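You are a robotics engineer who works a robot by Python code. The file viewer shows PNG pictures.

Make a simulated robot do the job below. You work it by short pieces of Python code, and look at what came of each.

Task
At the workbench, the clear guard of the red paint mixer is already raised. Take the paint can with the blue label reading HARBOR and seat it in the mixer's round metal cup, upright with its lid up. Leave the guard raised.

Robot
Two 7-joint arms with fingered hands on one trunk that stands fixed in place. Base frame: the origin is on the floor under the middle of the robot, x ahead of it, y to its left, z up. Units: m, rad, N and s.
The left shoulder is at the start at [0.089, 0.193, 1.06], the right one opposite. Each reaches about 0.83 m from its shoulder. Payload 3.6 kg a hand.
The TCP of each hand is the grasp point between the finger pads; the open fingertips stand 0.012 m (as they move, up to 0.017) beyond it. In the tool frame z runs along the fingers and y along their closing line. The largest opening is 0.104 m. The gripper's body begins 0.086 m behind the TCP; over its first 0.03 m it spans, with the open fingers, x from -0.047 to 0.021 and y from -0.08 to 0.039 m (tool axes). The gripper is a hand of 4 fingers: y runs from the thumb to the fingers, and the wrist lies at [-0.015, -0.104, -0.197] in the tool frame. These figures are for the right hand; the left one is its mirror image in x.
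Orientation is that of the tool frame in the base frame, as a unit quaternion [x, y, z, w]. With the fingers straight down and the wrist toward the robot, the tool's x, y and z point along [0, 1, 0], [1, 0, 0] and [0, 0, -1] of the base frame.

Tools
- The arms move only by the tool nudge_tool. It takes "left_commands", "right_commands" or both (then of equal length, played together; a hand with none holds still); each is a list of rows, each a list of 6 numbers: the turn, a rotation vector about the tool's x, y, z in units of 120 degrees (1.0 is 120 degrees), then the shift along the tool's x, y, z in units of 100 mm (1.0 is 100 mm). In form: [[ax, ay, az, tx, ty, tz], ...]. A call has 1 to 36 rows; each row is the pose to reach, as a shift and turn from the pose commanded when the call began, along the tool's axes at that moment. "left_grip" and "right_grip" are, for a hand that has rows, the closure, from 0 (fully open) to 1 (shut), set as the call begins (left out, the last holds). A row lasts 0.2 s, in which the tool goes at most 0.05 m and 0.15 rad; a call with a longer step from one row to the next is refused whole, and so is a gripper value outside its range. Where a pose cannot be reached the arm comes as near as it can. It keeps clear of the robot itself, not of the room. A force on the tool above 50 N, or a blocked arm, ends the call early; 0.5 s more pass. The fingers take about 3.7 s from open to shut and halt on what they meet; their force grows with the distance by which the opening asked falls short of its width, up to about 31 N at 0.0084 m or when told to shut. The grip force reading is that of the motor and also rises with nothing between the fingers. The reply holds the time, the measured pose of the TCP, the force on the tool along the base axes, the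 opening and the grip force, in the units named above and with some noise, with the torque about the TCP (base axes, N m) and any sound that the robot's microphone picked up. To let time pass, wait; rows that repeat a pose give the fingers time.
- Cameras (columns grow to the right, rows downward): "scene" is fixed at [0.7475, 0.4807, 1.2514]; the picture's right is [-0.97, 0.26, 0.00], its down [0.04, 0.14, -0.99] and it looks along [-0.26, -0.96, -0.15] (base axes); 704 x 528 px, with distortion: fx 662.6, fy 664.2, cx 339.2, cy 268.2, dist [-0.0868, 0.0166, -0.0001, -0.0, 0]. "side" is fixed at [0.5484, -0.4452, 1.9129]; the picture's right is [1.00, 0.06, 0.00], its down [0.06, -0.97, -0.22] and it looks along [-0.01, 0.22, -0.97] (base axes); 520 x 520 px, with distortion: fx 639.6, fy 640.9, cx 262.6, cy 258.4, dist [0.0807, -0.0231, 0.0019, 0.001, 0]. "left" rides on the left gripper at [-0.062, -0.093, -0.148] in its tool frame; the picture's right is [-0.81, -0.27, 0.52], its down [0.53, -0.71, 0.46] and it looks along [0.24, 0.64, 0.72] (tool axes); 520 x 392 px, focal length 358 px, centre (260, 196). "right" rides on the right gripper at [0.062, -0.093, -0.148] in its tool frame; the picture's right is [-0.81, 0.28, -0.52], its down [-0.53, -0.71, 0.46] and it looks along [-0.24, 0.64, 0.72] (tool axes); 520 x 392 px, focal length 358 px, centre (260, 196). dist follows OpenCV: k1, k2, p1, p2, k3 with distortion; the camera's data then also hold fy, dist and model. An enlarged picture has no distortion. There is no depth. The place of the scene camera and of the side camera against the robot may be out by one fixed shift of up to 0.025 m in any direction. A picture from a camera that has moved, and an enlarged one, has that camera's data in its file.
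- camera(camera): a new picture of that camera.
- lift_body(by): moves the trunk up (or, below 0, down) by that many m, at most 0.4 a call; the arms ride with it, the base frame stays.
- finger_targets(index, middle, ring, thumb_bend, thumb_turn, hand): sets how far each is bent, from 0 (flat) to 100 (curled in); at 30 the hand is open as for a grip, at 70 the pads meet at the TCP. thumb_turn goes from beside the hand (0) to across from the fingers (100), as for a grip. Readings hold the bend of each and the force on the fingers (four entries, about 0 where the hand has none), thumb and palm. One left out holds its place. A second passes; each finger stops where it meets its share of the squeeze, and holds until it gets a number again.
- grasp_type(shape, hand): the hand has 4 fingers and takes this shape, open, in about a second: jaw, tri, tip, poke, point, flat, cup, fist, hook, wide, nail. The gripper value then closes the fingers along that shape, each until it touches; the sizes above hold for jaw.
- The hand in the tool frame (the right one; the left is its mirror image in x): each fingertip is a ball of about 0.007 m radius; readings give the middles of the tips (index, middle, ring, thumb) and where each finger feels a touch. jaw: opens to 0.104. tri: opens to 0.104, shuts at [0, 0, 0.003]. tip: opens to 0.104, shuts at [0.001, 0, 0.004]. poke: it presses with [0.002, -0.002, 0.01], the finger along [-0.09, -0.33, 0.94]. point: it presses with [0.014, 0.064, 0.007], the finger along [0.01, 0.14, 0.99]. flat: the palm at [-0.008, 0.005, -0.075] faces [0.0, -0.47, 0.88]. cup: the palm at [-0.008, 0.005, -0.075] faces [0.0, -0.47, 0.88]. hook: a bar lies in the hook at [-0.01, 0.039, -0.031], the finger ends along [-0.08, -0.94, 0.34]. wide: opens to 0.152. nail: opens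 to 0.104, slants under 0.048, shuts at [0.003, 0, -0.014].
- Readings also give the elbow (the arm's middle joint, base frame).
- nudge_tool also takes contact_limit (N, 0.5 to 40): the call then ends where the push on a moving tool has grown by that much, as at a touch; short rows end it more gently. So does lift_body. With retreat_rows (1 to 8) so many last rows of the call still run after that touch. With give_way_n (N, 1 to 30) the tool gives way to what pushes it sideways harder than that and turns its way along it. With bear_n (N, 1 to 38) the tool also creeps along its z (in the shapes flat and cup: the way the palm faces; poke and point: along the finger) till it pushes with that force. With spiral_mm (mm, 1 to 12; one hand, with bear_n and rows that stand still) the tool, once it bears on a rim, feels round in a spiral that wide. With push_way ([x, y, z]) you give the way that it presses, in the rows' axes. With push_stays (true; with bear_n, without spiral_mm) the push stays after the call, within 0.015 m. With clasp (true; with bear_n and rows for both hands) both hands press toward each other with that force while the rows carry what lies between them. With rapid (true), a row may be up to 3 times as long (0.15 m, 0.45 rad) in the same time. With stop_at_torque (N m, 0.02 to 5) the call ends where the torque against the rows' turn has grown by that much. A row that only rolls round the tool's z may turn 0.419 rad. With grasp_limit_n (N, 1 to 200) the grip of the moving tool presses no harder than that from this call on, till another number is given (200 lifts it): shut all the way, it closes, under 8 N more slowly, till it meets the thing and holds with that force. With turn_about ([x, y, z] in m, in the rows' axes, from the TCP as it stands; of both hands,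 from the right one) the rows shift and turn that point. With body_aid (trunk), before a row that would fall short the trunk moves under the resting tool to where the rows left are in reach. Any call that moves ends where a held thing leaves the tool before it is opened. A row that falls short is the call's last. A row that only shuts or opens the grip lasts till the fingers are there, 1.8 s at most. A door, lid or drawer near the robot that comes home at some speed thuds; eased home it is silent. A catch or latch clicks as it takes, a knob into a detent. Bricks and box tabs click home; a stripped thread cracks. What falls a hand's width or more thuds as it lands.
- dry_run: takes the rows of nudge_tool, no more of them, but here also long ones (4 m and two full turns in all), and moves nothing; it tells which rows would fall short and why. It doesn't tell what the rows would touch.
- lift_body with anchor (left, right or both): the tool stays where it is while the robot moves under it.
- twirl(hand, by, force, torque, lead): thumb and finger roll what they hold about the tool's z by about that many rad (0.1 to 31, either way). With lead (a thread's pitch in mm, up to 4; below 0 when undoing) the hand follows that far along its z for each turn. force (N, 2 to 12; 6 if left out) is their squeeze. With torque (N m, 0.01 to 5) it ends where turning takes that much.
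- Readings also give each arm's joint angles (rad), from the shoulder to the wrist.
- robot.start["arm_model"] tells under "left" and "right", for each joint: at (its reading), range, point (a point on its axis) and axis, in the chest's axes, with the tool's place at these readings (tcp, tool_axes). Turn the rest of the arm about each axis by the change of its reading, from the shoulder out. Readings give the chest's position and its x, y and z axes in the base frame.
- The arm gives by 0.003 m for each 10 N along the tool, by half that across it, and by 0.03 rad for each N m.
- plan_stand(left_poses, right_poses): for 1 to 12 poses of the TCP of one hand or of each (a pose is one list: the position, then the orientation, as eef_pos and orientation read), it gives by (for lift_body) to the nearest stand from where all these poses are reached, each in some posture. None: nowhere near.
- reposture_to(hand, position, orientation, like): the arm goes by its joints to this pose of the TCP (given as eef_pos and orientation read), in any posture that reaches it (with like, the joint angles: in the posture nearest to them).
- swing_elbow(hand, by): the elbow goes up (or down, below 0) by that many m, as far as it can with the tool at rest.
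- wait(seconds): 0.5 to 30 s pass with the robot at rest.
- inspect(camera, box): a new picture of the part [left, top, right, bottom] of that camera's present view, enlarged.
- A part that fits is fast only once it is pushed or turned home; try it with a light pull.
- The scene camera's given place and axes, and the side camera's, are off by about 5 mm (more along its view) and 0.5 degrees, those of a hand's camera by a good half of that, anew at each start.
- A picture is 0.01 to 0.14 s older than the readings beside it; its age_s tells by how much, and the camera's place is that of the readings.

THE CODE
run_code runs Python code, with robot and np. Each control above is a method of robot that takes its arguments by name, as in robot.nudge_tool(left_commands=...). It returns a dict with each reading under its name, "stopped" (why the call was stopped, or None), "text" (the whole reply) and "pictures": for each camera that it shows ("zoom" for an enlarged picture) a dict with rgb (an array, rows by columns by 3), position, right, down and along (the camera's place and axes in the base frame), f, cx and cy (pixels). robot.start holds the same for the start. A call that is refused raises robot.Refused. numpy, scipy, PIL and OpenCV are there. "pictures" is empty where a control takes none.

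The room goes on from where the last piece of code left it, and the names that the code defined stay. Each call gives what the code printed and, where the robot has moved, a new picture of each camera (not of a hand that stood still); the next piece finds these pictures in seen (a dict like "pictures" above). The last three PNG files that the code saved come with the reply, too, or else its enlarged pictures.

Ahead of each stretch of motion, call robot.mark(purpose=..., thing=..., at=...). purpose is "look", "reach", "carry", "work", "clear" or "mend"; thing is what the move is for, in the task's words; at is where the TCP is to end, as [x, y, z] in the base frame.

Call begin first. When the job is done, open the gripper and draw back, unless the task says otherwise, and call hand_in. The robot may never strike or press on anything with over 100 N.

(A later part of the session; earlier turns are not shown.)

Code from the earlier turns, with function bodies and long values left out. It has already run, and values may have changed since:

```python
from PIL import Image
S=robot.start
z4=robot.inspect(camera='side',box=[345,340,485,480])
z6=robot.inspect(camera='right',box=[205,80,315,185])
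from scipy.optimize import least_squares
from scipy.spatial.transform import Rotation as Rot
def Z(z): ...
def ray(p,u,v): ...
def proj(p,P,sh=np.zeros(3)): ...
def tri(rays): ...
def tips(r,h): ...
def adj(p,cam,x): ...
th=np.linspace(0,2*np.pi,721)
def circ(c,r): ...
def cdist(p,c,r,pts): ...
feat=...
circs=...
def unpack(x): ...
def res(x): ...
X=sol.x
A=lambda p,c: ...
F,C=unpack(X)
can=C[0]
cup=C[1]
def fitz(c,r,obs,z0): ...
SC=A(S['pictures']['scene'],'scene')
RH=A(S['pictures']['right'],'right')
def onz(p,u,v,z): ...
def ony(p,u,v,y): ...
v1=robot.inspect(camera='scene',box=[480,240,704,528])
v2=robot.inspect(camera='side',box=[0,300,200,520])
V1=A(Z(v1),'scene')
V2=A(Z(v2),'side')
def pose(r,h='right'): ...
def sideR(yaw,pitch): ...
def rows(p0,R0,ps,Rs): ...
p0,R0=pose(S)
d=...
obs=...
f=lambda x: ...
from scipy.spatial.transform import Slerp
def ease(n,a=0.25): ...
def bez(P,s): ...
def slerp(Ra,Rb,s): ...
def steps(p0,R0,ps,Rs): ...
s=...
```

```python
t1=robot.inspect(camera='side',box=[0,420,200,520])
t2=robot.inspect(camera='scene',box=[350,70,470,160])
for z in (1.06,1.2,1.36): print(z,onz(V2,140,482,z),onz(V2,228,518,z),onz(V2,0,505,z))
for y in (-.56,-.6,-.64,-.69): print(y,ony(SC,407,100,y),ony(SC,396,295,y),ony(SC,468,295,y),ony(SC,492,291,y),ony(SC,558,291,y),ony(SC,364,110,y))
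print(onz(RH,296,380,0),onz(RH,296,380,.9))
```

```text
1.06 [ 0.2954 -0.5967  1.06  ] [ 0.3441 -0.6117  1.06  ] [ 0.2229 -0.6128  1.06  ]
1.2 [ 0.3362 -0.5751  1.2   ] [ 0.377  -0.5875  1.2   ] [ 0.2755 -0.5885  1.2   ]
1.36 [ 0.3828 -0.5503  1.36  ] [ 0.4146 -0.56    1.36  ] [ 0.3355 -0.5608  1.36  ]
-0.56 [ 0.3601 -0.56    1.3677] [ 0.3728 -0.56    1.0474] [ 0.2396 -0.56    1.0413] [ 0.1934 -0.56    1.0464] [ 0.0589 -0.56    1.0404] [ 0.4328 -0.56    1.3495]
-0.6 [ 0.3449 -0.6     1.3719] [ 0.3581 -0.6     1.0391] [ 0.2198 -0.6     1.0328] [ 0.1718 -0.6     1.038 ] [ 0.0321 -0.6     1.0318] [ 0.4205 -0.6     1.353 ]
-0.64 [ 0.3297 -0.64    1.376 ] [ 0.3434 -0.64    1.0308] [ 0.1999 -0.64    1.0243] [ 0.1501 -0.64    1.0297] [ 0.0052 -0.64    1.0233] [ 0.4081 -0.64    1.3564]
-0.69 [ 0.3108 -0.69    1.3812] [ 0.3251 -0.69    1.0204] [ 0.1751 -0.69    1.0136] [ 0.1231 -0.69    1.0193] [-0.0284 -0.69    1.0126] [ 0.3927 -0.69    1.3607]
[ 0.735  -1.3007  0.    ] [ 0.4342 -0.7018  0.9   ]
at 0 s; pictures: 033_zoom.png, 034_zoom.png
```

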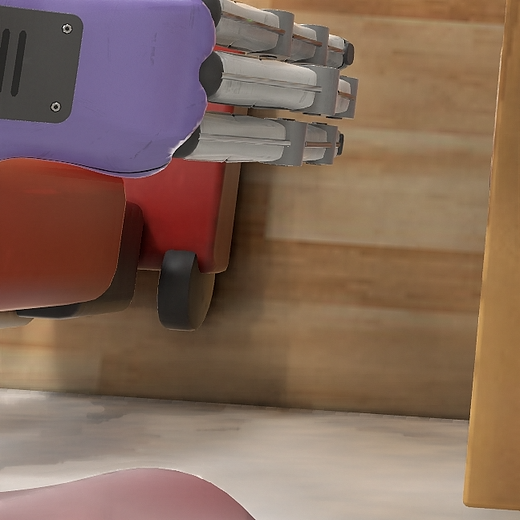

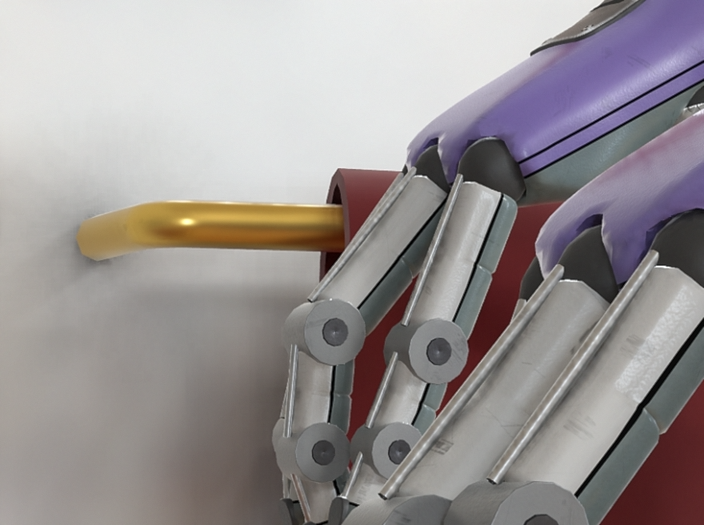

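```python
yaw,pitch=16,20
Rg=sideR(yaw,pitch);g=np.r_[can[:2],1.000];fw=np.array([np.cos(np.radians(yaw)),np.sin(np.radians(yaw)),0])
pre=g-0.065*fw+[0,0,.05]
robot.mark(purpose='reach',thing='paint can with the blue HARBOR label',at=[float(v) for v in g])
r=robot.grasp_type(shape='wide',hand='right')
print(r['text'])
R0=Rot.from_matrix(np.array([[0,1,0],[1,0,0],[0,0,-1.]]))
s=ease(17);ps=bez([p0,pre-0.04*fw+[0,0,.05],pre],s);Rs=slerp(R0,Rg,s)
print(steps(p0,R0,ps,Rs))
r=robot.nudge_tool(right_commands=rows(p0,R0,ps,Rs))
print(r['text']);print(pre,Rg.as_quat())
```

```text
t: 0.9
left_eef_pos: [0.4822, -0.05, 1.2208]
left_orientation: [0.707, 0.707, 0.0, 0.0]
left_wrist_force: [0.0, 0.3, -1.2]
left_moment: [0.01, -0.02, 0.0]
left_finger_gap: 0.1036
left_grasp_force: 0.1
left_shape: jaw
left_bend: [30.0, 30.0, 30.0, 30.0, 97.0]
left_finger forces: [0.0, 0.0, 0.1, 0.0, 0.0, 0.0]
left_fingertips: [[-0.0061, 0.0581, 0.0033], [0.0104, 0.0592, 0.0043], [0.0288, 0.06, 0.0002], [0.0006, -0.0587, 0.0023]]
left_joint angles: [2.911, 0.141, -1.321, 1.293, -1.559, 1.845, -1.974]
left_elbow: [0.3144, 0.21, 1.2733]
right_eef_pos: [0.3491, -0.4159, 1.2752]
right_orientation: [0.707, 0.707, 0.0, 0.001]
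right_wrist_force: [0.1, -0.2, -0.1]
right_moment: [0.01, 0.04, 0.01]
right_finger_gap: 0.1511
right_grasp_force: 0.0
right_shape: wide
right_bend: [15.0, 17.0, 14.0, 0.0, 100.0]
right_finger forces: [0.0, 0.1, 0.0, 0.0, 0.1, 0.0]
right_fingertips: [[0.0061, 0.0821, -0.0145], [-0.0105, 0.0808, -0.0118], [-0.0272, 0.0818, -0.0165], [-0.0008, -0.0825, -0.0153]]
right_joint angles: [0.873, 2.169, 0.557, 1.372, 2.1, -1.763, 0.131]
right_elbow: [0.064, -0.4424, 1.2509]
trunk travel left (down, up): [-0.288, 0.248]
chest position: [0.0729, 0.0002, 1.0712]
chest axes: [[0.8209, 0.0, -0.5711], [0.0, 1.0, 0.0], [0.5711, 0.0, 0.8209]]
(np.float64(0.01810884819859707), 0.12330537254029701)
t: 4.7
left_eef_pos: [0.4822, -0.0498, 1.2208]
left_orientation: [0.707, 0.707, 0.0, 0.0]
left_wrist_force: [0.8, -0.1, -0.3]
left_moment: [-0.01, -0.02, -0.01]
left_finger_gap: 0.1036
left_grasp_force: 0.2
left_shape: jaw
left_bend: [30.0, 30.0, 30.0, 30.0, 97.0]
left_finger forces: [0.0, 0.0, 0.1, 0.0, 0.1, 0.1]
left_fingertips: [[-0.0061, 0.0581, 0.0033], [0.0104, 0.0592, 0.0043], [0.0288, 0.06, 0.0002], [0.0006, -0.0587, 0.0023]]
left_joint angles: [2.909, 0.141, -1.321, 1.295, -1.559, 1.845, -1.974]
left_elbow: [0.3177, 0.2079, 1.2744]
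right_eef_pos: [0.4548, -0.4461, 1.0499]
right_orientation: [0.811, 0.114, 0.569, -0.079]
right_wrist_force: [0.1, 0.6, -0.5]
right_moment: [0.01, -0.01, -0.01]
right_finger_gap: 0.1516
right_grasp_force: 0.1
right_shape: wide
right_bend: [14.0, 16.0, 13.0, 0.0, 100.0]
right_finger forces: [0.0, 0.0, 0.0, 0.0, 0.0, 0.0]
right_fingertips: [[0.0061, 0.0821, -0.0145], [-0.0112, 0.083, -0.0126], [-0.0281, 0.0846, -0.0165], [0.0004, -0.0833, -0.0153]]
right_joint angles: [0.756, 0.656, 0.833, 2.445, 0.627, -1.602, 1.555]
right_elbow: [0.1451, -0.4004, 0.8322]
right joints allow a turn about the tool's z of: [1.396, -4.538]
trunk travel left (down, up): [-0.288, 0.248]
chest position: [0.0728, 0.0002, 1.0715]
chest axes: [[0.8211, 0.0, -0.5708], [0.0, 1.0, 0.0], [0.5708, 0.0, 0.8211]]
[ 0.454  -0.4465  1.05  ] [ 0.8112  0.114   0.568  -0.0798]
at 5 s; pictures: scene, right, side
```

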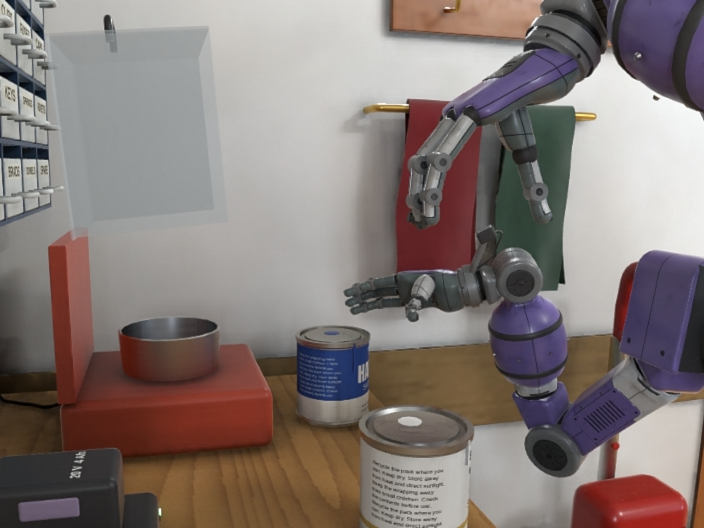

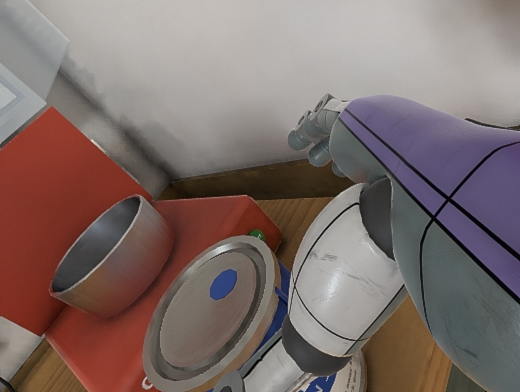

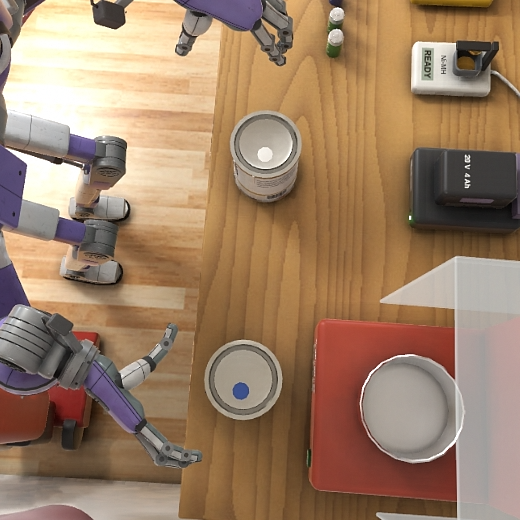

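```python
r1=r;cp,cR=ps[-1].copy(),Rg
y1=robot.inspect(camera='right',box=[130,225,300,392])
y2=robot.inspect(camera='right',box=[40,185,185,325])
y3=robot.inspect(camera='side',box=[80,290,290,500])
from PIL import ImageDraw
def overlay(p,curves,name,pts=()):
    im=Image.fromarray(np.array(p['rgb']).astype('uint8'));d=ImageDraw.Draw(im)
    for c in curves:
        for u,v in proj(p,c)[::12]: d.ellipse([u-1,v-1,u+1,v+1],fill=(0,255,0))
    for P in pts:
        u,v=proj(p,P)[0];d.ellipse([u-2,v-2,u+2,v+2],fill=(255,255,0))
    im.save(name)
overlay(A(Z(y1),'right'),[circ(can[:3],can[3])],'o1.png',[F[0]])
overlay(A(Z(y2),'right'),[circ(cup[:3],cup[3])],'o2.png')
overlay(A(Z(y3),'side'),[circ(can[:3],can[3])],'o3.png',tips(r1,'right'))
```

```text
at 5 s; pictures: o1.png, o2.png, o3.png
```

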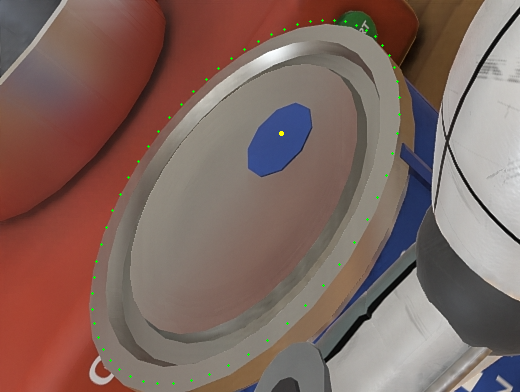

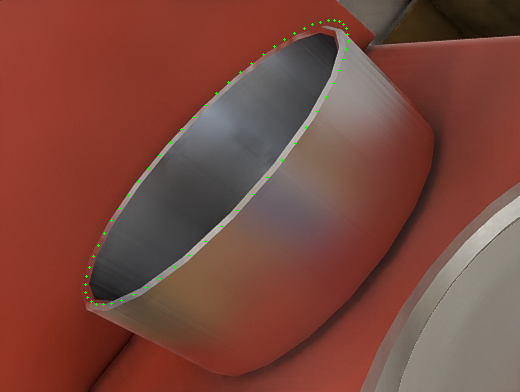

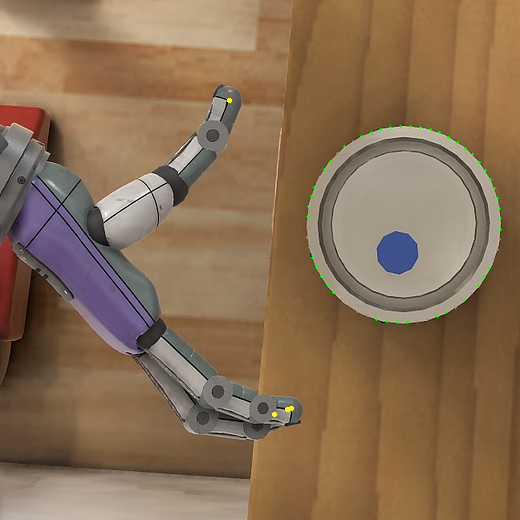

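```python
feat[0].append(('right',Z(y1),(280,140)))
circs[0].append(('right',Z(y1),[(335,24),(89,300),(399,105),(195,93),(125,185),(165,388),(340,268)]))
circs[1].append(('right',Z(y2),[(330,26),(349,45),(83,292),(100,309),(170,141),(240,213),(280,42)]))
sol=least_squares(res,X,x_scale=0.01);X=sol.x;F,C=unpack(X);can=C[0];cup=C[1];print(sol.cost,C)
g=np.r_[can[:2],can[2]-0.022]+0.004*fw
s=ease(7,0.35);ps=bez([cp,g-0.03*fw+[0,0,.008],g],s)
r=robot.nudge_tool(right_commands=rows(cp,cR,ps,[Rg]*len(ps)))
cp=ps[-1].copy()
def show(r):
    print('stopped',r['stopped'])
    print('\n'.join(l for l in r['text'].split('\n') if not l.startswith('left')))
show(r);print(g)
if r['stopped'] is None and np.linalg.norm(np.array(r['right_eef_pos'])-g)<0.003 and max(r['right_finger forces'])<1:
    r=robot.nudge_tool(right_commands=[[0]*6],right_grip=1.0)
    show(r)
```

```text
30.178399866528174 [[ 0.517  -0.4281  1.0222  0.0538]
 [ 0.7447 -0.4504  1.0381  0.07  ]
 [ 0.5263 -0.079   1.0218  0.0539]]
stopped None
t: 6.6
right_eef_pos: [0.5209, -0.4248, 0.9994]
right_orientation: [0.811, 0.115, 0.569, -0.079]
right_wrist_force: [-0.8, 0.5, -0.7]
right_moment: [0.03, -0.02, -0.01]
right_finger_gap: 0.1516
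right_grasp_force: 0.0
right_shape: wide
right_bend: [14.0, 16.0, 13.0, 0.0, 100.0]
right_finger forces: [0.0, 0.0, 0.1, 0.0, 0.0, 0.1]
right_fingertips: [[0.0061, 0.0821, -0.0145], [-0.0112, 0.083, -0.0126], [-0.0281, 0.0846, -0.0165], [0.0004, -0.0833, -0.0153]]
right_joint angles: [0.768, 0.546, 0.562, 2.342, 0.37, -1.403, 1.574]
right_elbow: [0.1523, -0.3717, 0.8074]
right joints allow a turn about the tool's z of: [1.396, -6.283]
trunk travel left (down, up): [-0.288, 0.248]
chest position: [0.0728, 0.0002, 1.0715]
chest axes: [[0.8211, 0.0, -0.5708], [0.0, 1.0, 0.0], [0.5708, 0.0, 0.8211]]
[ 0.5208 -0.427   1.0002]
stopped None
t: 8.9
right_eef_pos: [0.5205, -0.425, 0.9993]
right_orientation: [0.811, 0.115, 0.569, -0.079]
right_wrist_force: [-1.4, -0.1, -0.5]
right_mean force: [-0.41, -0.69, 0.2]
right_moment: [-0.14, -0.08, -0.03]
right_finger_gap: 0.112
right_grasp_force: 10.0
right_shape: wide
right_bend: [29.0, 30.0, 31.0, 38.0, 98.0]
right_finger forces: [4.5, 2.9, 2.4, 0.0, 9.5, 0.0]
right_fingertips: [[0.0064, 0.0624, 0.0002], [-0.0116, 0.0586, 0.0042], [-0.0266, 0.0598, 0.0001], [-0.0017, -0.06, 0.0004]]
right_touch: [[0.0087, 0.0501, -0.0311], [-0.0105, 0.0536, 0.003], [-0.027, 0.0535, 0.0004], [0.0018, -0.0499, -0.0235]]
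right_joint angles: [0.766, 0.545, 0.564, 2.342, 0.37, -1.4, 1.571]
right_elbow: [0.1536, -0.3687, 0.8089]
right joints allow a turn about the tool's z of: [1.396, -6.283]
trunk travel left (down, up): [-0.288, 0.248]
chest position: [0.0727, 0.0001, 1.0715]
chest axes: [[0.8211, 0.0001, -0.5707], [0.0, 1.0, 0.0001], [0.5707, -0.0001, 0.8211]]
at 9 s; pictures: scene, right, side
```

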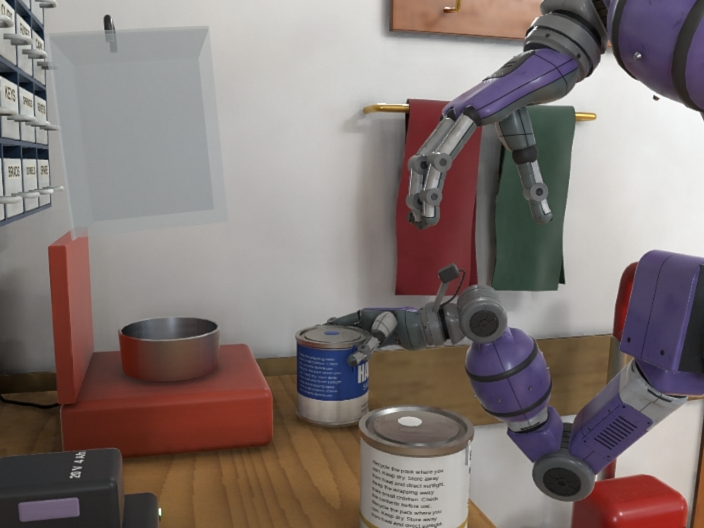

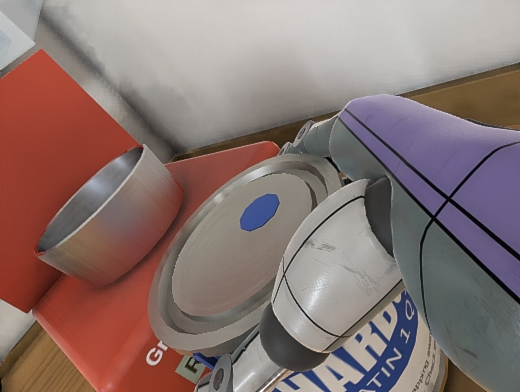

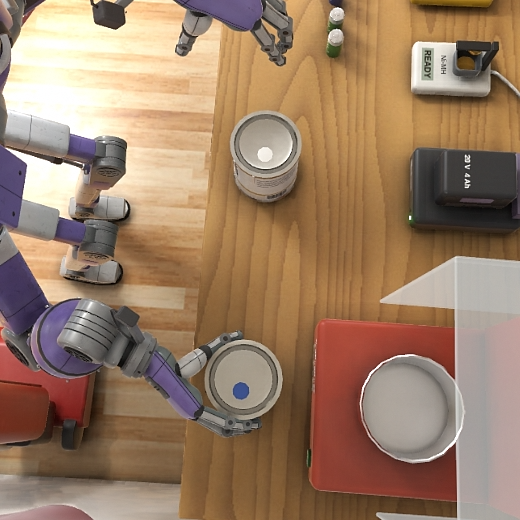

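```python
r=robot.wait(seconds=0.5);show(r)
a1=robot.inspect(camera='scene',box=[280,290,440,435])
a2=robot.inspect(camera='side',box=[160,315,300,455])
overlay(A(Z(a1),'scene'),[circ(can[:3],can[3])],'o1.png',tips(r,'right'))
T=np.array(r['right_eef_pos'])+pose(r)[1].apply(np.array(r['right_touch']))
print(T,np.linalg.norm(T[:,:2]-can[:2],axis=1))
overlay(A(Z(a2),'side'),[circ(can[:3],can[3])],'o2.png',T)
```

```text
stopped None
t: 9.4
right_eef_pos: [0.5204, -0.4252, 0.9993]
right_orientation: [0.81, 0.116, 0.57, -0.079]
right_wrist_force: [-0.6, -1.5, -0.1]
right_mean force: [-1.6, -0.45, -0.22]
right_moment: [-0.14, -0.09, -0.07]
right_finger_gap: 0.1109
right_grasp_force: 14.6
right_shape: wide
right_bend: [30.0, 30.0, 31.0, 38.0, 98.0]
right_finger forces: [8.3, 4.2, 3.0, 0.0, 13.2, 0.0]
right_fingertips: [[0.0057, 0.0621, -0.0006], [-0.0116, 0.0586, 0.0042], [-0.0266, 0.0598, 0.0001], [-0.0012, -0.06, 0.0008]]
right_touch: [[0.0094, 0.0502, -0.031], [-0.011, 0.0534, 0.0031], [-0.0268, 0.0547, 0.0011], [0.0019, -0.0497, -0.0232]]
right_joint angles: [0.764, 0.545, 0.564, 2.342, 0.368, -1.396, 1.571]
right_elbow: [0.1546, -0.3662, 0.8083]
trunk travel left (down, up): [-0.288, 0.248]
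chest position: [0.0727, 0.0001, 1.0715]
chest axes: [[0.8212, 0.0001, -0.5707], [0.0, 1.0, 0.0001], [0.5707, -0.0001, 0.8212]]
[[ 0.5094 -0.4806  1.0188]
 [ 0.5345 -0.4768  0.9881]
 [ 0.5279 -0.4801  0.9739]
 [ 0.4862 -0.3833  1.0087]] [0.0531 0.0518 0.0532 0.0543]
at 9 s; pictures: scene, side, o1.png, o2.png
```

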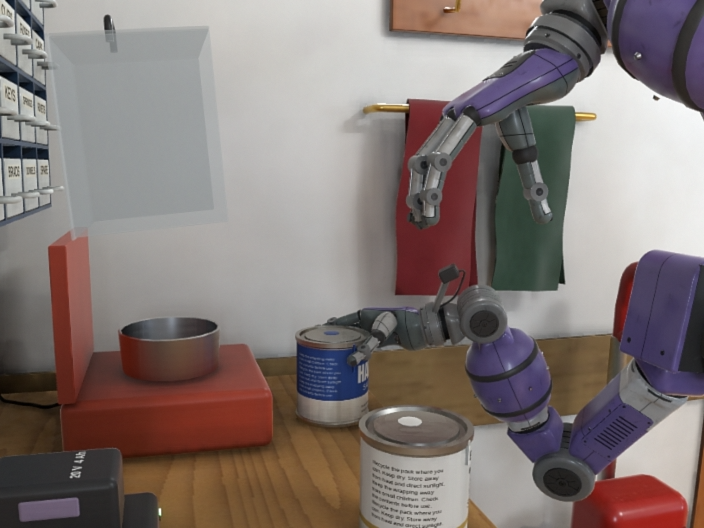

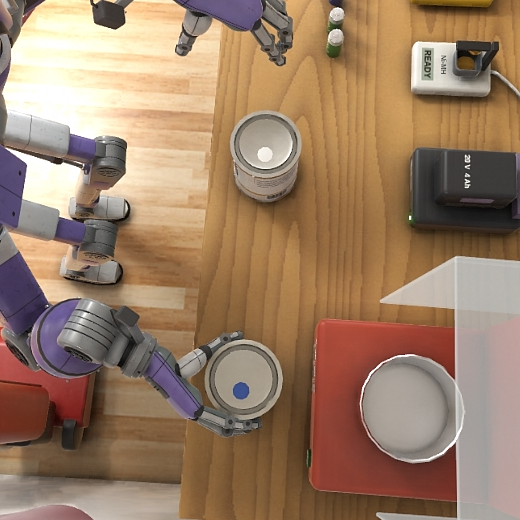

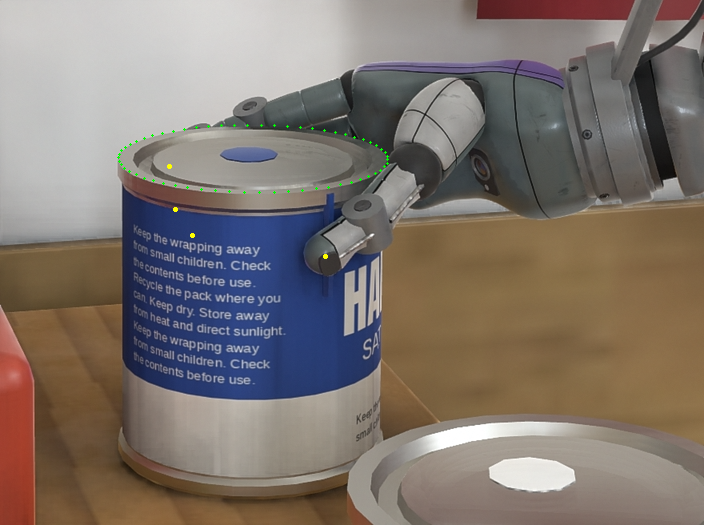

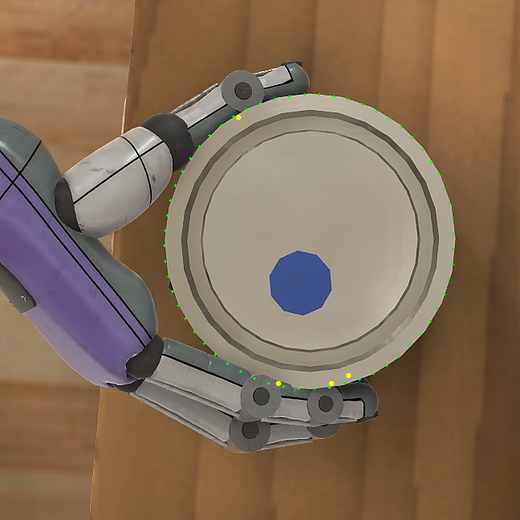

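```python
r=robot.wait(seconds=1.0);show(r)
```

```text
stopped None
t: 10.4
right_eef_pos: [0.5205, -0.4252, 1.0012]
right_orientation: [0.811, 0.116, 0.569, -0.077]
right_wrist_force: [-1.8, 1.4, 0.9]
right_mean force: [-1.61, 0.71, 0.1]
right_moment: [-0.19, -0.06, -0.02]
right_finger_gap: 0.0997
right_grasp_force: 22.2
right_shape: wide
right_bend: [30.0, 30.0, 30.0, 37.0, 97.0]
right_finger forces: [15.8, 9.2, 4.9, 0.0, 31.3, 0.0]
right_fingertips: [[0.0057, 0.0621, -0.0006], [-0.0116, 0.0586, 0.0042], [-0.0281, 0.0587, 0.0004], [0.0, -0.0579, 0.0012]]
right_touch: [[0.0087, 0.0506, -0.0286], [-0.0108, 0.0551, 0.0032], [-0.0263, 0.055, 0.0025], [0.0024, -0.0494, -0.0233]]
right_joint angles: [0.764, 0.545, 0.562, 2.344, 0.367, -1.398, 1.571]
right_elbow: [0.1546, -0.3662, 0.8083]
trunk travel left (down, up): [-0.288, 0.248]
chest position: [0.0727, 0.0004, 1.0715]
chest axes: [[0.8211, -0.0001, -0.5707], [0.0, 1.0, -0.0002], [0.5707, 0.0001, 0.8211]]
at 10 s; pictures: scene, right, side
```

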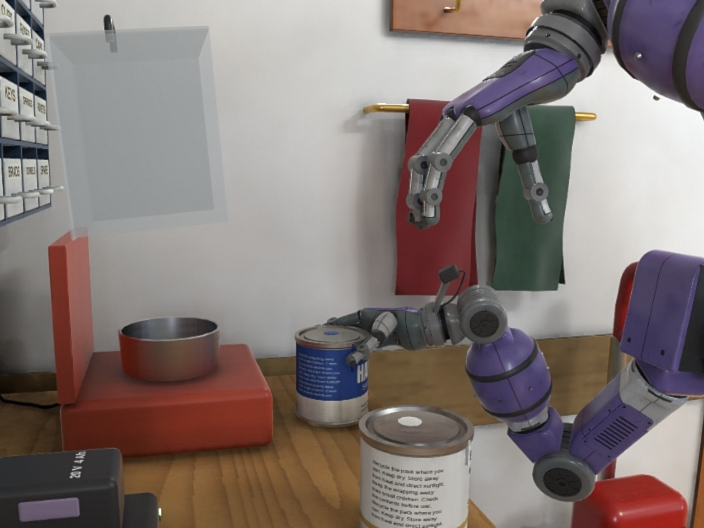

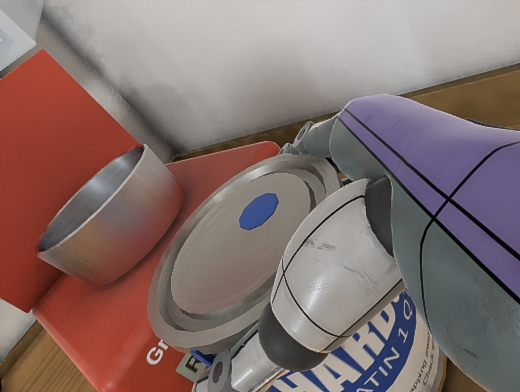

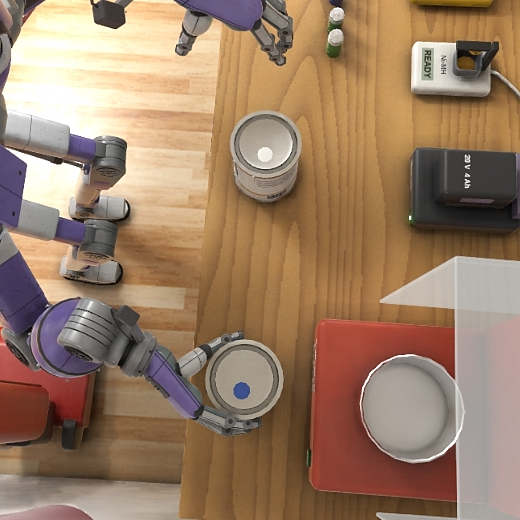

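```python
rg=r;held0=seen['right']
robot.mark(purpose='carry',thing='paint can with the blue HARBOR label',at=[float(cup[0]+.002),float(cup[1]+.002),1.088])
ps=[cp+[0,0,dz] for dz in (0.003,0.009,0.017,0.024,0.028)]
r=robot.nudge_tool(right_commands=rows(cp,cR,ps,[Rg]*len(ps)));cp=ps[-1].copy();show(r)
a1=robot.inspect(camera='scene',box=[270,275,430,420])
a2=robot.inspect(camera='side',box=[160,315,300,455])
```

```text
stopped None
t: 11.7
right_eef_pos: [0.524, -0.4263, 1.0281]
right_orientation: [0.811, 0.114, 0.569, -0.081]
right_wrist_force: [0.5, -0.1, -9.5]
right_moment: [0.05, -0.02, 0.01]
right_finger_gap: 0.1011
right_grasp_force: 31.5
right_shape: wide
right_bend: [30.0, 29.0, 29.0, 38.0, 98.0]
right_finger forces: [27.3, 14.1, 7.1, 0.1, 49.4, 0.0]
right_fingertips: [[0.0041, 0.063, -0.0011], [-0.0118, 0.0608, 0.0039], [-0.0277, 0.061, 0.0004], [-0.0009, -0.0555, 0.0023]]
right_touch: [[0.008, 0.0535, -0.0301], [-0.0116, 0.0575, 0.0029], [-0.0274, 0.0577, 0.0007], [0.0009, -0.0469, -0.0225]]
right_joint angles: [0.857, 0.606, 0.546, 2.335, 0.398, -1.491, 1.595]
right_elbow: [0.1749, -0.3812, 0.8277]
right joints allow a turn about the tool's z of: [1.396, -6.283]
trunk travel left (down, up): [-0.288, 0.248]
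chest position: [0.0734, -0.0002, 1.0715]
chest axes: [[0.8208, 0.0002, -0.5713], [0.0, 1.0, 0.0004], [0.5713, -0.0004, 0.8208]]
at 12 s; pictures: scene, right, side, 051_zoom.png, 052_zoom.png
```

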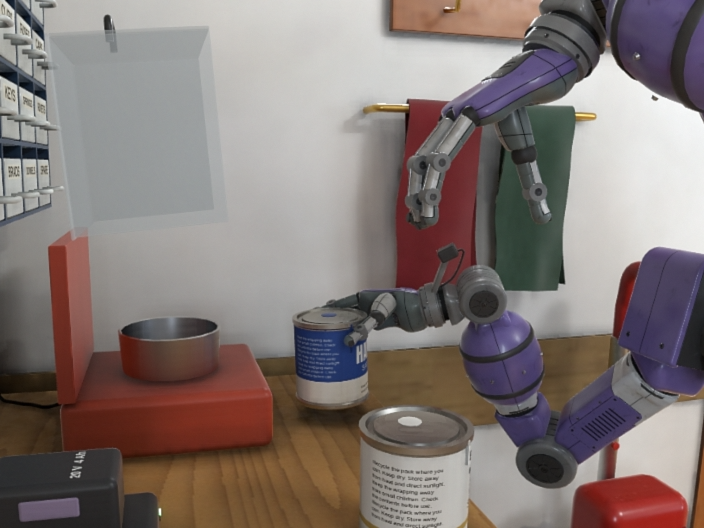

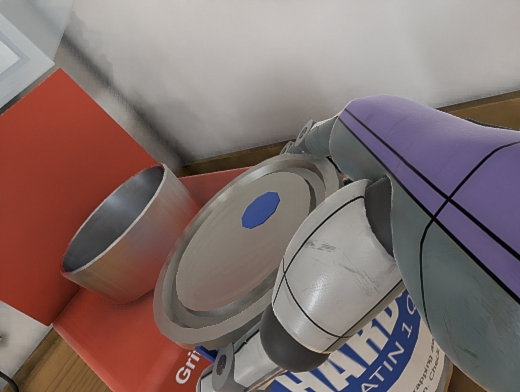

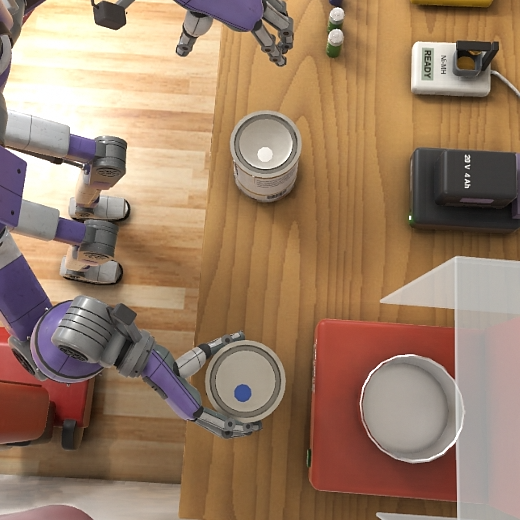

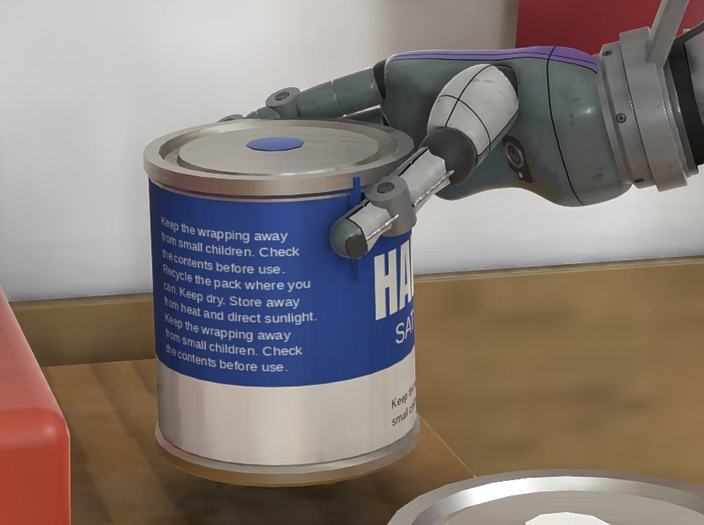

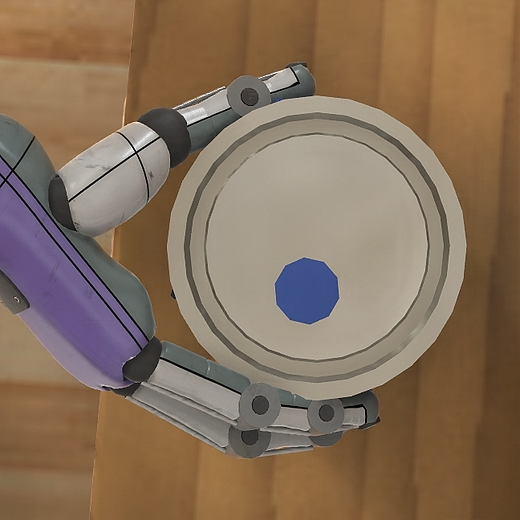

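```python
H=0.1212;RC=0.0538
def circ3(c,n,r):
    n=np.array(n)/np.linalg.norm(n);a=np.cross([0,1,0],n);a/=np.linalg.norm(a);b=np.cross(n,a)
    return np.array(c)+r*(np.cos(th)[:,None]*a+np.sin(th)[:,None]*b)
def cd(p,curve,pts):
    Cc=proj(p,curve);out=[]
    for q in pts:
        d=np.linalg.norm(Cc[:-1]-q,axis=1);k=d.argmin();t=Cc[k+1]-Cc[k-1 if k else -2];t/=np.linalg.norm(t)
        e=np.array(q)-Cc[k];out.append(t[0]*e[1]-t[1]*e[0])
    return np.array(out)
def fitcan(obs,x0):
    def f(x):
        n=np.array([x[3],x[4],1]);n/=np.linalg.norm(n)
        return np.concatenate([cd(p,circ3(x[:3]-n*d,n,RC),pts) for p,d,pts in obs]+[x[3:]/0.1])
    s=least_squares(f,np.r_[x0,0,0],x_scale=.01);n=np.array([s.x[3],s.x[4],1]);n/=np.linalg.norm(n)
    print('top',s.x[:3],'n',n,'bottom',s.x[:3]-n*H,'res',f(s.x).round(1));return s.x[:3],n
top,n=fitcan([(A(Z(a1),'scene'),0,[(143,151),(281,117),(280,179),(200,173),(340,175),(200,126)]),
              (A(Z(a1),'scene'),H,[(280,487),(200,477),(370,475),(156,447)]),
              (A(Z(a1),'scene'),H-.006,[(155,434),(421,430)]),
              (A(Z(a2),'side'),0,[(168,247),(467,247),(317,96),(317,398),(423,141),(211,141),(423,354)])],[.52,-.43,1.05])
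p,R=pose(r);print('top in tool',R.inv().apply(top-p),'top-cmd',top-cp)
sh=np.array([0.089,-0.193,1.06])
for tz in (1.165,1.088):
    w=np.array([cup[0]+.002,cup[1]+.002,tz])+Rg.apply([-0.015,-0.104,-0.197])
    w_now=p+R.apply([-0.015,-0.104,-0.197]);el=np.array(r['right_elbow']);L1=np.linalg.norm(el-sh);L2=np.linalg.norm(el-w_now)
    d=np.linalg.norm(w-sh);u=(w-sh)/d;a=(L1**2-L2**2+d*d)/(2*d);h=np.sqrt(L1**2-a*a)
    dn=np.array([0,0,-1.]);dn-=u*(dn@u);dn/=np.linalg.norm(dn);e=sh+a*u+h*dn
    seg=e+np.linspace(0,1,50)[:,None]*(w-e)
    print(L1,L2,'wrist',w,'lowest elbow',e,'dist to bench edge',np.hypot(seg[:,0]-.43,seg[:,2]-.9).min())
over=np.array([cup[0]+.002,cup[1]+.002,1.160])
s=ease(18);ps=bez([cp,cp+[0,0,.12],[cp[0]+.03,cp[1],1.175],[over[0]-.12,over[1]+.01,1.167],over],s)
print(np.c_[ps,ps[:,2]-0.100,np.linalg.norm(ps[:,:2]-cup[:2],axis=1)-.124])
print(robot.dry_run(right_commands=rows(cp,cR,list(ps)+[over-[0,0,.08]],[Rg]*(len(ps)+1)))['text'])
```

```text
top [ 0.5208 -0.4308  1.0482] n [ 0.0365 -0.0086  0.9993] bottom [ 0.5164 -0.4298  0.9271] res [ 0.7  1.   0.3 -2.6  1.6  0.2  0.5 -0.5  1.  -0.1  0.5  2.2 -0.1  1.2 -0.5 -0.6 -0.6 -0.1  0.8  0.4 -0.1]
top in tool [ 0.0175  0.0034 -0.0109] top-cmd [-0.     -0.0038  0.02  ]
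0.3110648485444796 0.2883147366898182 wrist [ 0.5352 -0.4008  1.2183] lowest elbow [ 0.3655 -0.3218  0.999 ] dist to bench edge 0.1181603795224105
0.3110648485444796 0.2883147366898182 wrist [ 0.5352 -0.4008  1.1413] lowest elbow [ 0.3488 -0.314   0.9392] dist to bench edge 0.08623536818229409
[[ 0.5208 -0.427   1.032   0.932   0.1011]
 [ 0.521  -0.427   1.043   0.943   0.101 ]
 [ 0.5218 -0.427   1.0598  0.9598  0.1002]
 [ 0.5238 -0.427   1.0802  0.9802  0.0982]
 [ 0.528  -0.4273  1.1017  1.0017  0.094 ]
 [ 0.5355 -0.4278  1.1223  1.0223  0.0865]
 [ 0.548  -0.4288  1.1403  1.0403  0.0739]
 [ 0.5656 -0.4304  1.1531  1.0531  0.0562]
 [ 0.5862 -0.4325  1.1603  1.0603  0.0355]
 [ 0.6078 -0.4348  1.1638  1.0638  0.0138]
 [ 0.6296 -0.4371  1.165   1.065  -0.0081]
 [ 0.6515 -0.4394  1.1649  1.0649 -0.0301]
 [ 0.6733 -0.4416  1.1642  1.0642 -0.052 ]
 [ 0.6951 -0.4437  1.1631  1.0631 -0.0739]
 [ 0.7155 -0.4456  1.1619  1.0619 -0.0944]
 [ 0.7322 -0.4471  1.1609  1.0609 -0.111 ]
 [ 0.743  -0.448   1.1602  1.0602 -0.1211]
 [ 0.7467 -0.4484  1.16    1.06   -0.1212]]
every row is in reach
right fingertips at the last pose, as now bent (base frame): [[0.766, -0.508, 1.085], [0.764, -0.506, 1.067], [0.755, -0.509, 1.054], [0.734, -0.393, 1.078]]
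at 12 s; pictures: scene, side
```

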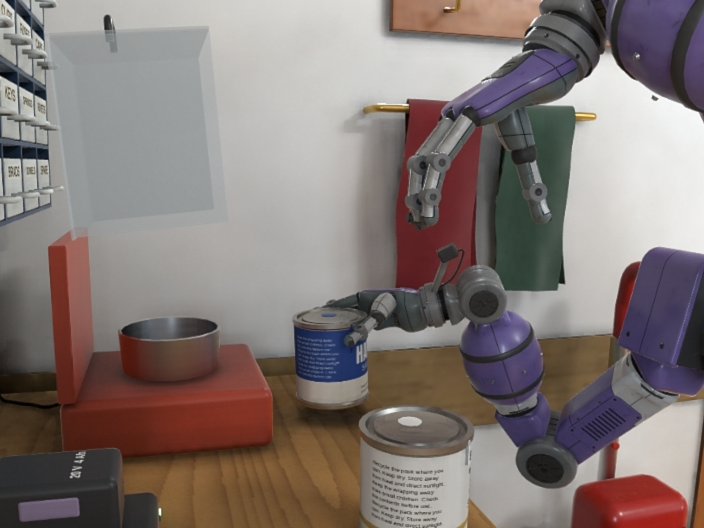

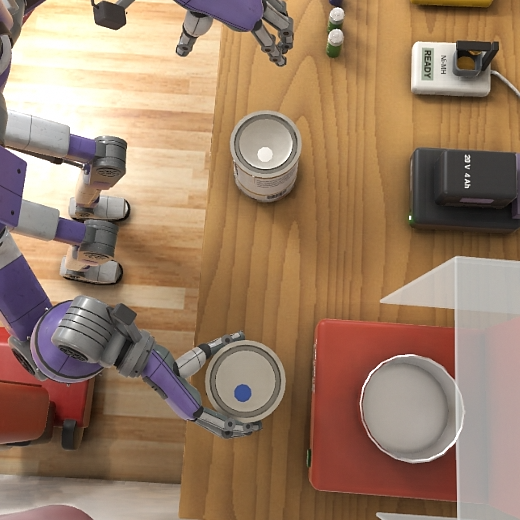

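```python
fix=Rot.from_rotvec(np.cross(n,[0,0,1]));Rc=fix*cR
off=fix.apply(top-cp)
over=np.array([cup[0]-off[0],cup[1]-off[1],1.157])
s=ease(16);ps=bez([cp,cp+[0,0,.12],[cp[0]+.03,cp[1],1.175],[over[0]-.12,over[1]+.01,1.168],over],s);Rs=slerp(cR,Rc,s)
r=robot.nudge_tool(right_commands=rows(cp,cR,ps,Rs));cp=ps[-1].copy();cR=Rc;show(r);print(cp)
a1=robot.inspect(camera='scene',box=[90,200,310,390])
a2=robot.inspect(camera='side',box=[330,325,510,505])
```

```text
stopped stopped in row 9 (right hand): the held thing left the tool; the commanded pose is now the measured one
t: 14.0
right_eef_pos: [0.6045, -0.4331, 1.1616]
right_orientation: [0.805, 0.118, 0.576, -0.077]
right_wrist_force: [-0.2, 0.0, 0.0]
right_moment: [-0.02, -0.03, 0.03]
right_finger_gap: 0.0221
right_grasp_force: 0.0
right_shape: wide
right_bend: [54.0, 58.0, 39.0, 67.0, 100.0]
right_finger forces: [0.0, 0.0, 0.0, 0.0, 0.1, 0.1]
right_fingertips: [[0.0054, 0.0264, 0.004], [-0.0106, 0.023, 0.0038], [-0.0271, 0.0484, 0.0005], [0.0006, -0.0128, 0.0034]]
right_joint angles: [1.506, 0.808, 0.096, 1.932, 0.407, -1.574, 1.669]
right_elbow: [0.2726, -0.419, 0.9498]
right joints allow a turn about the tool's z of: [1.571, -1.222]
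trunk travel left (down, up): [-0.289, 0.247]
chest position: [0.0727, 0.0001, 1.0717]
chest axes: [[0.8212, 0.0001, -0.5706], [0.0, 1.0, 0.0001], [0.5706, 0.0, 0.8212]]
stopped in row 9 (right hand): the held thing left the tool; the commanded pose is now the measured one
[ 0.7455 -0.4467  1.157 ]
at 14 s; pictures: scene, right, side, 057_zoom.png, 058_zoom.png
```

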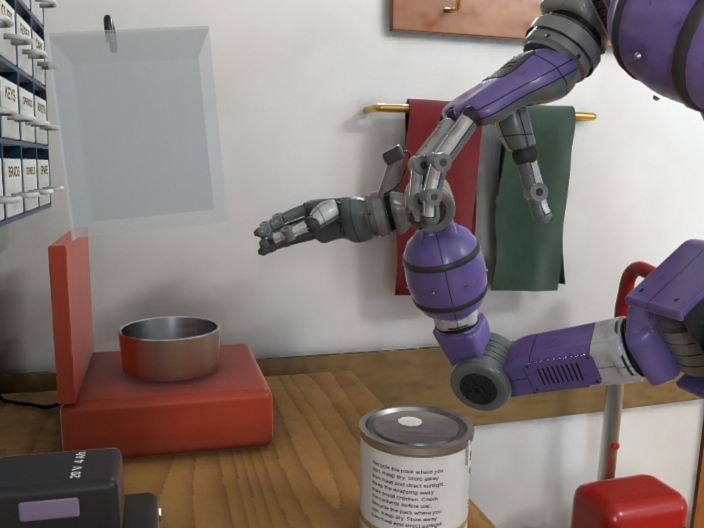

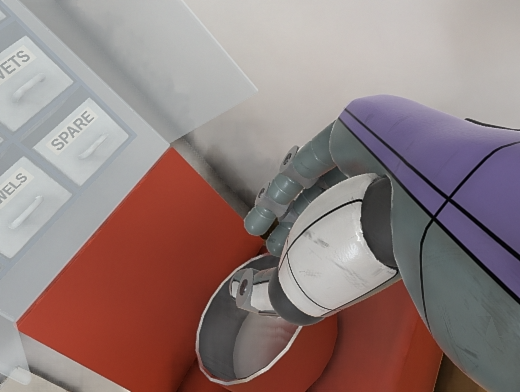

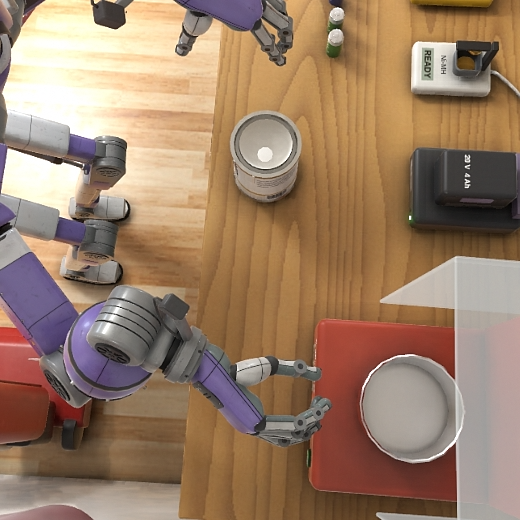

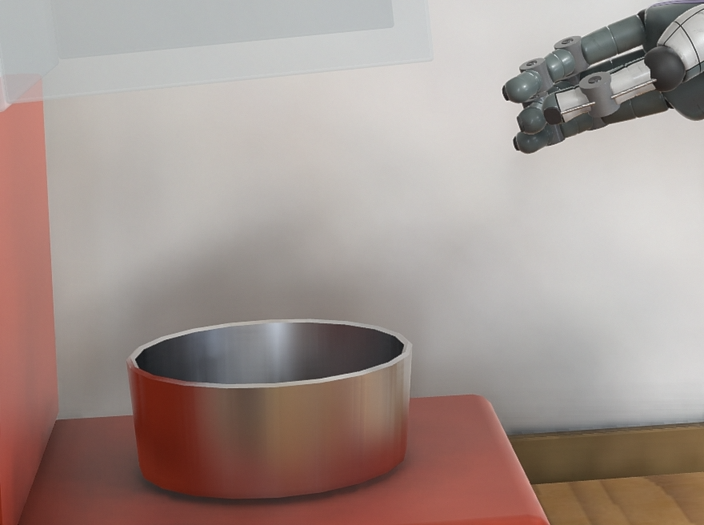

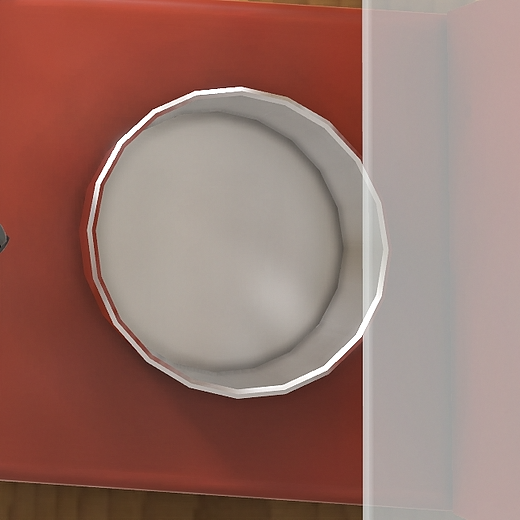

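```python
print(r['text'])
print({k:v for k,v in r.items() if k not in('pictures','text') and not k.startswith(('left','right'))})
c1=robot.camera(camera='left');Image.fromarray(np.array(c1['pictures']['left']['rgb']).astype('uint8')).save('o1.png')
c2=robot.inspect(camera='side',box=[0,240,280,520]);Image.fromarray(np.array(Z(c2)['rgb']).astype('uint8')).save('o2.png')
c3=robot.inspect(camera='side',box=[0,0,280,280]);Image.fromarray(np.array(Z(c3)['rgb']).astype('uint8')).save('o3.png')
print(c1['text'],c2['text'])
```

```text
t: 14.0
left_eef_pos: [0.482, -0.0493, 1.2226]
left_orientation: [0.707, 0.707, 0.0, 0.0]
left_wrist_force: [-0.4, -1.1, 0.3]
left_moment: [-0.02, -0.01, 0.0]
left_finger_gap: 0.1036
left_grasp_force: 0.0
left_shape: jaw
left_bend: [30.0, 30.0, 30.0, 30.0, 97.0]
left_finger forces: [0.0, 0.1, 0.0, 0.1, 0.1, 0.1]
left_fingertips: [[-0.0061, 0.0581, 0.0033], [0.0104, 0.0592, 0.0043], [0.0288, 0.06, 0.0002], [0.0006, -0.0587, 0.0023]]
left_joint angles: [2.909, 0.141, -1.321, 1.297, -1.559, 1.845, -1.972]
left_elbow: [0.3193, 0.2069, 1.2739]
right_eef_pos: [0.6045, -0.4331, 1.1616]
right_orientation: [0.805, 0.118, 0.576, -0.077]
right_wrist_force: [-0.2, 0.0, 0.0]
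right_moment: [-0.02, -0.03, 0.03]
right_finger_gap: 0.0221
right_grasp_force: 0.0
right_shape: wide
right_bend: [54.0, 58.0, 39.0, 67.0, 100.0]
right_finger forces: [0.0, 0.0, 0.0, 0.0, 0.1, 0.1]
right_fingertips: [[0.0054, 0.0264, 0.004], [-0.0106, 0.023, 0.0038], [-0.0271, 0.0484, 0.0005], [0.0006, -0.0128, 0.0034]]
right_joint angles: [1.506, 0.808, 0.096, 1.932, 0.407, -1.574, 1.669]
right_elbow: [0.2726, -0.419, 0.9498]
right joints allow a turn about the tool's z of: [1.571, -1.222]
trunk travel left (down, up): [-0.289, 0.247]
chest position: [0.0727, 0.0001, 1.0717]
chest axes: [[0.8212, 0.0001, -0.5706], [0.0, 1.0, 0.0001], [0.5706, 0.0, 0.8212]]
stopped in row 9 (right hand): the held thing left the tool; the commanded pose is now the measured one
{'stopped': 'stopped in row 9 (right hand): the held thing left the tool; the commanded pose is now the measured one', 't': 14.0, 'trunk travel left (down, up)': [-0.289, 0.247], 'chest position': [0.0727, 0.0001, 1.0717], 'chest axes': [[0.8212, 0.0001, -0.5706], [0.0, 1.0, 0.0001], [0.5706, 0.0, 0.8212]], 'stopped in row 9 (right hand)': 'the held thing left the tool; the commanded pose is now the measured one'}
taken 1.88 times; it has an f, cx and cy of its own
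at 17 s; pictures: o1.png, o2.png, o3.png
```

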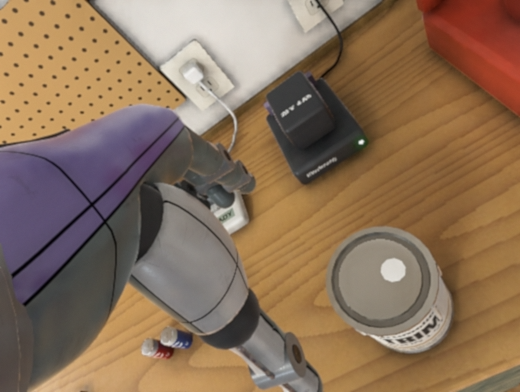

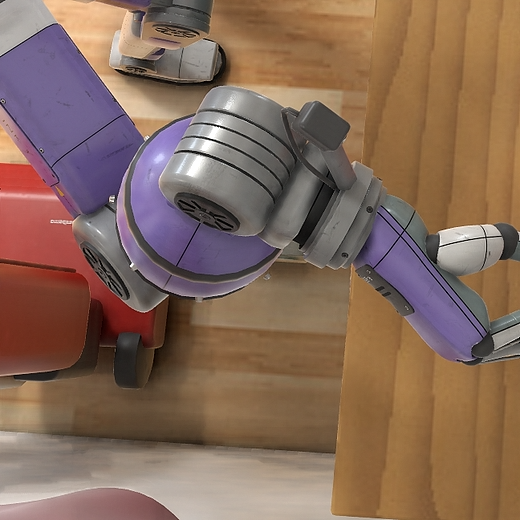

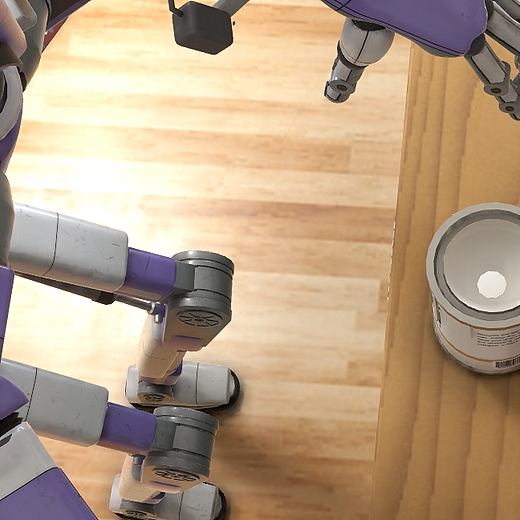

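```python
c2=robot.inspect(camera='side',box=[110,330,200,420])
c3=robot.inspect(camera='scene',box=[440,370,660,528])
c4=robot.inspect(camera='side',box=[0,0,520,520])
```

```text
at 17 s; pictures: 063_zoom.png, 064_zoom.png, 065_zoom.png
```

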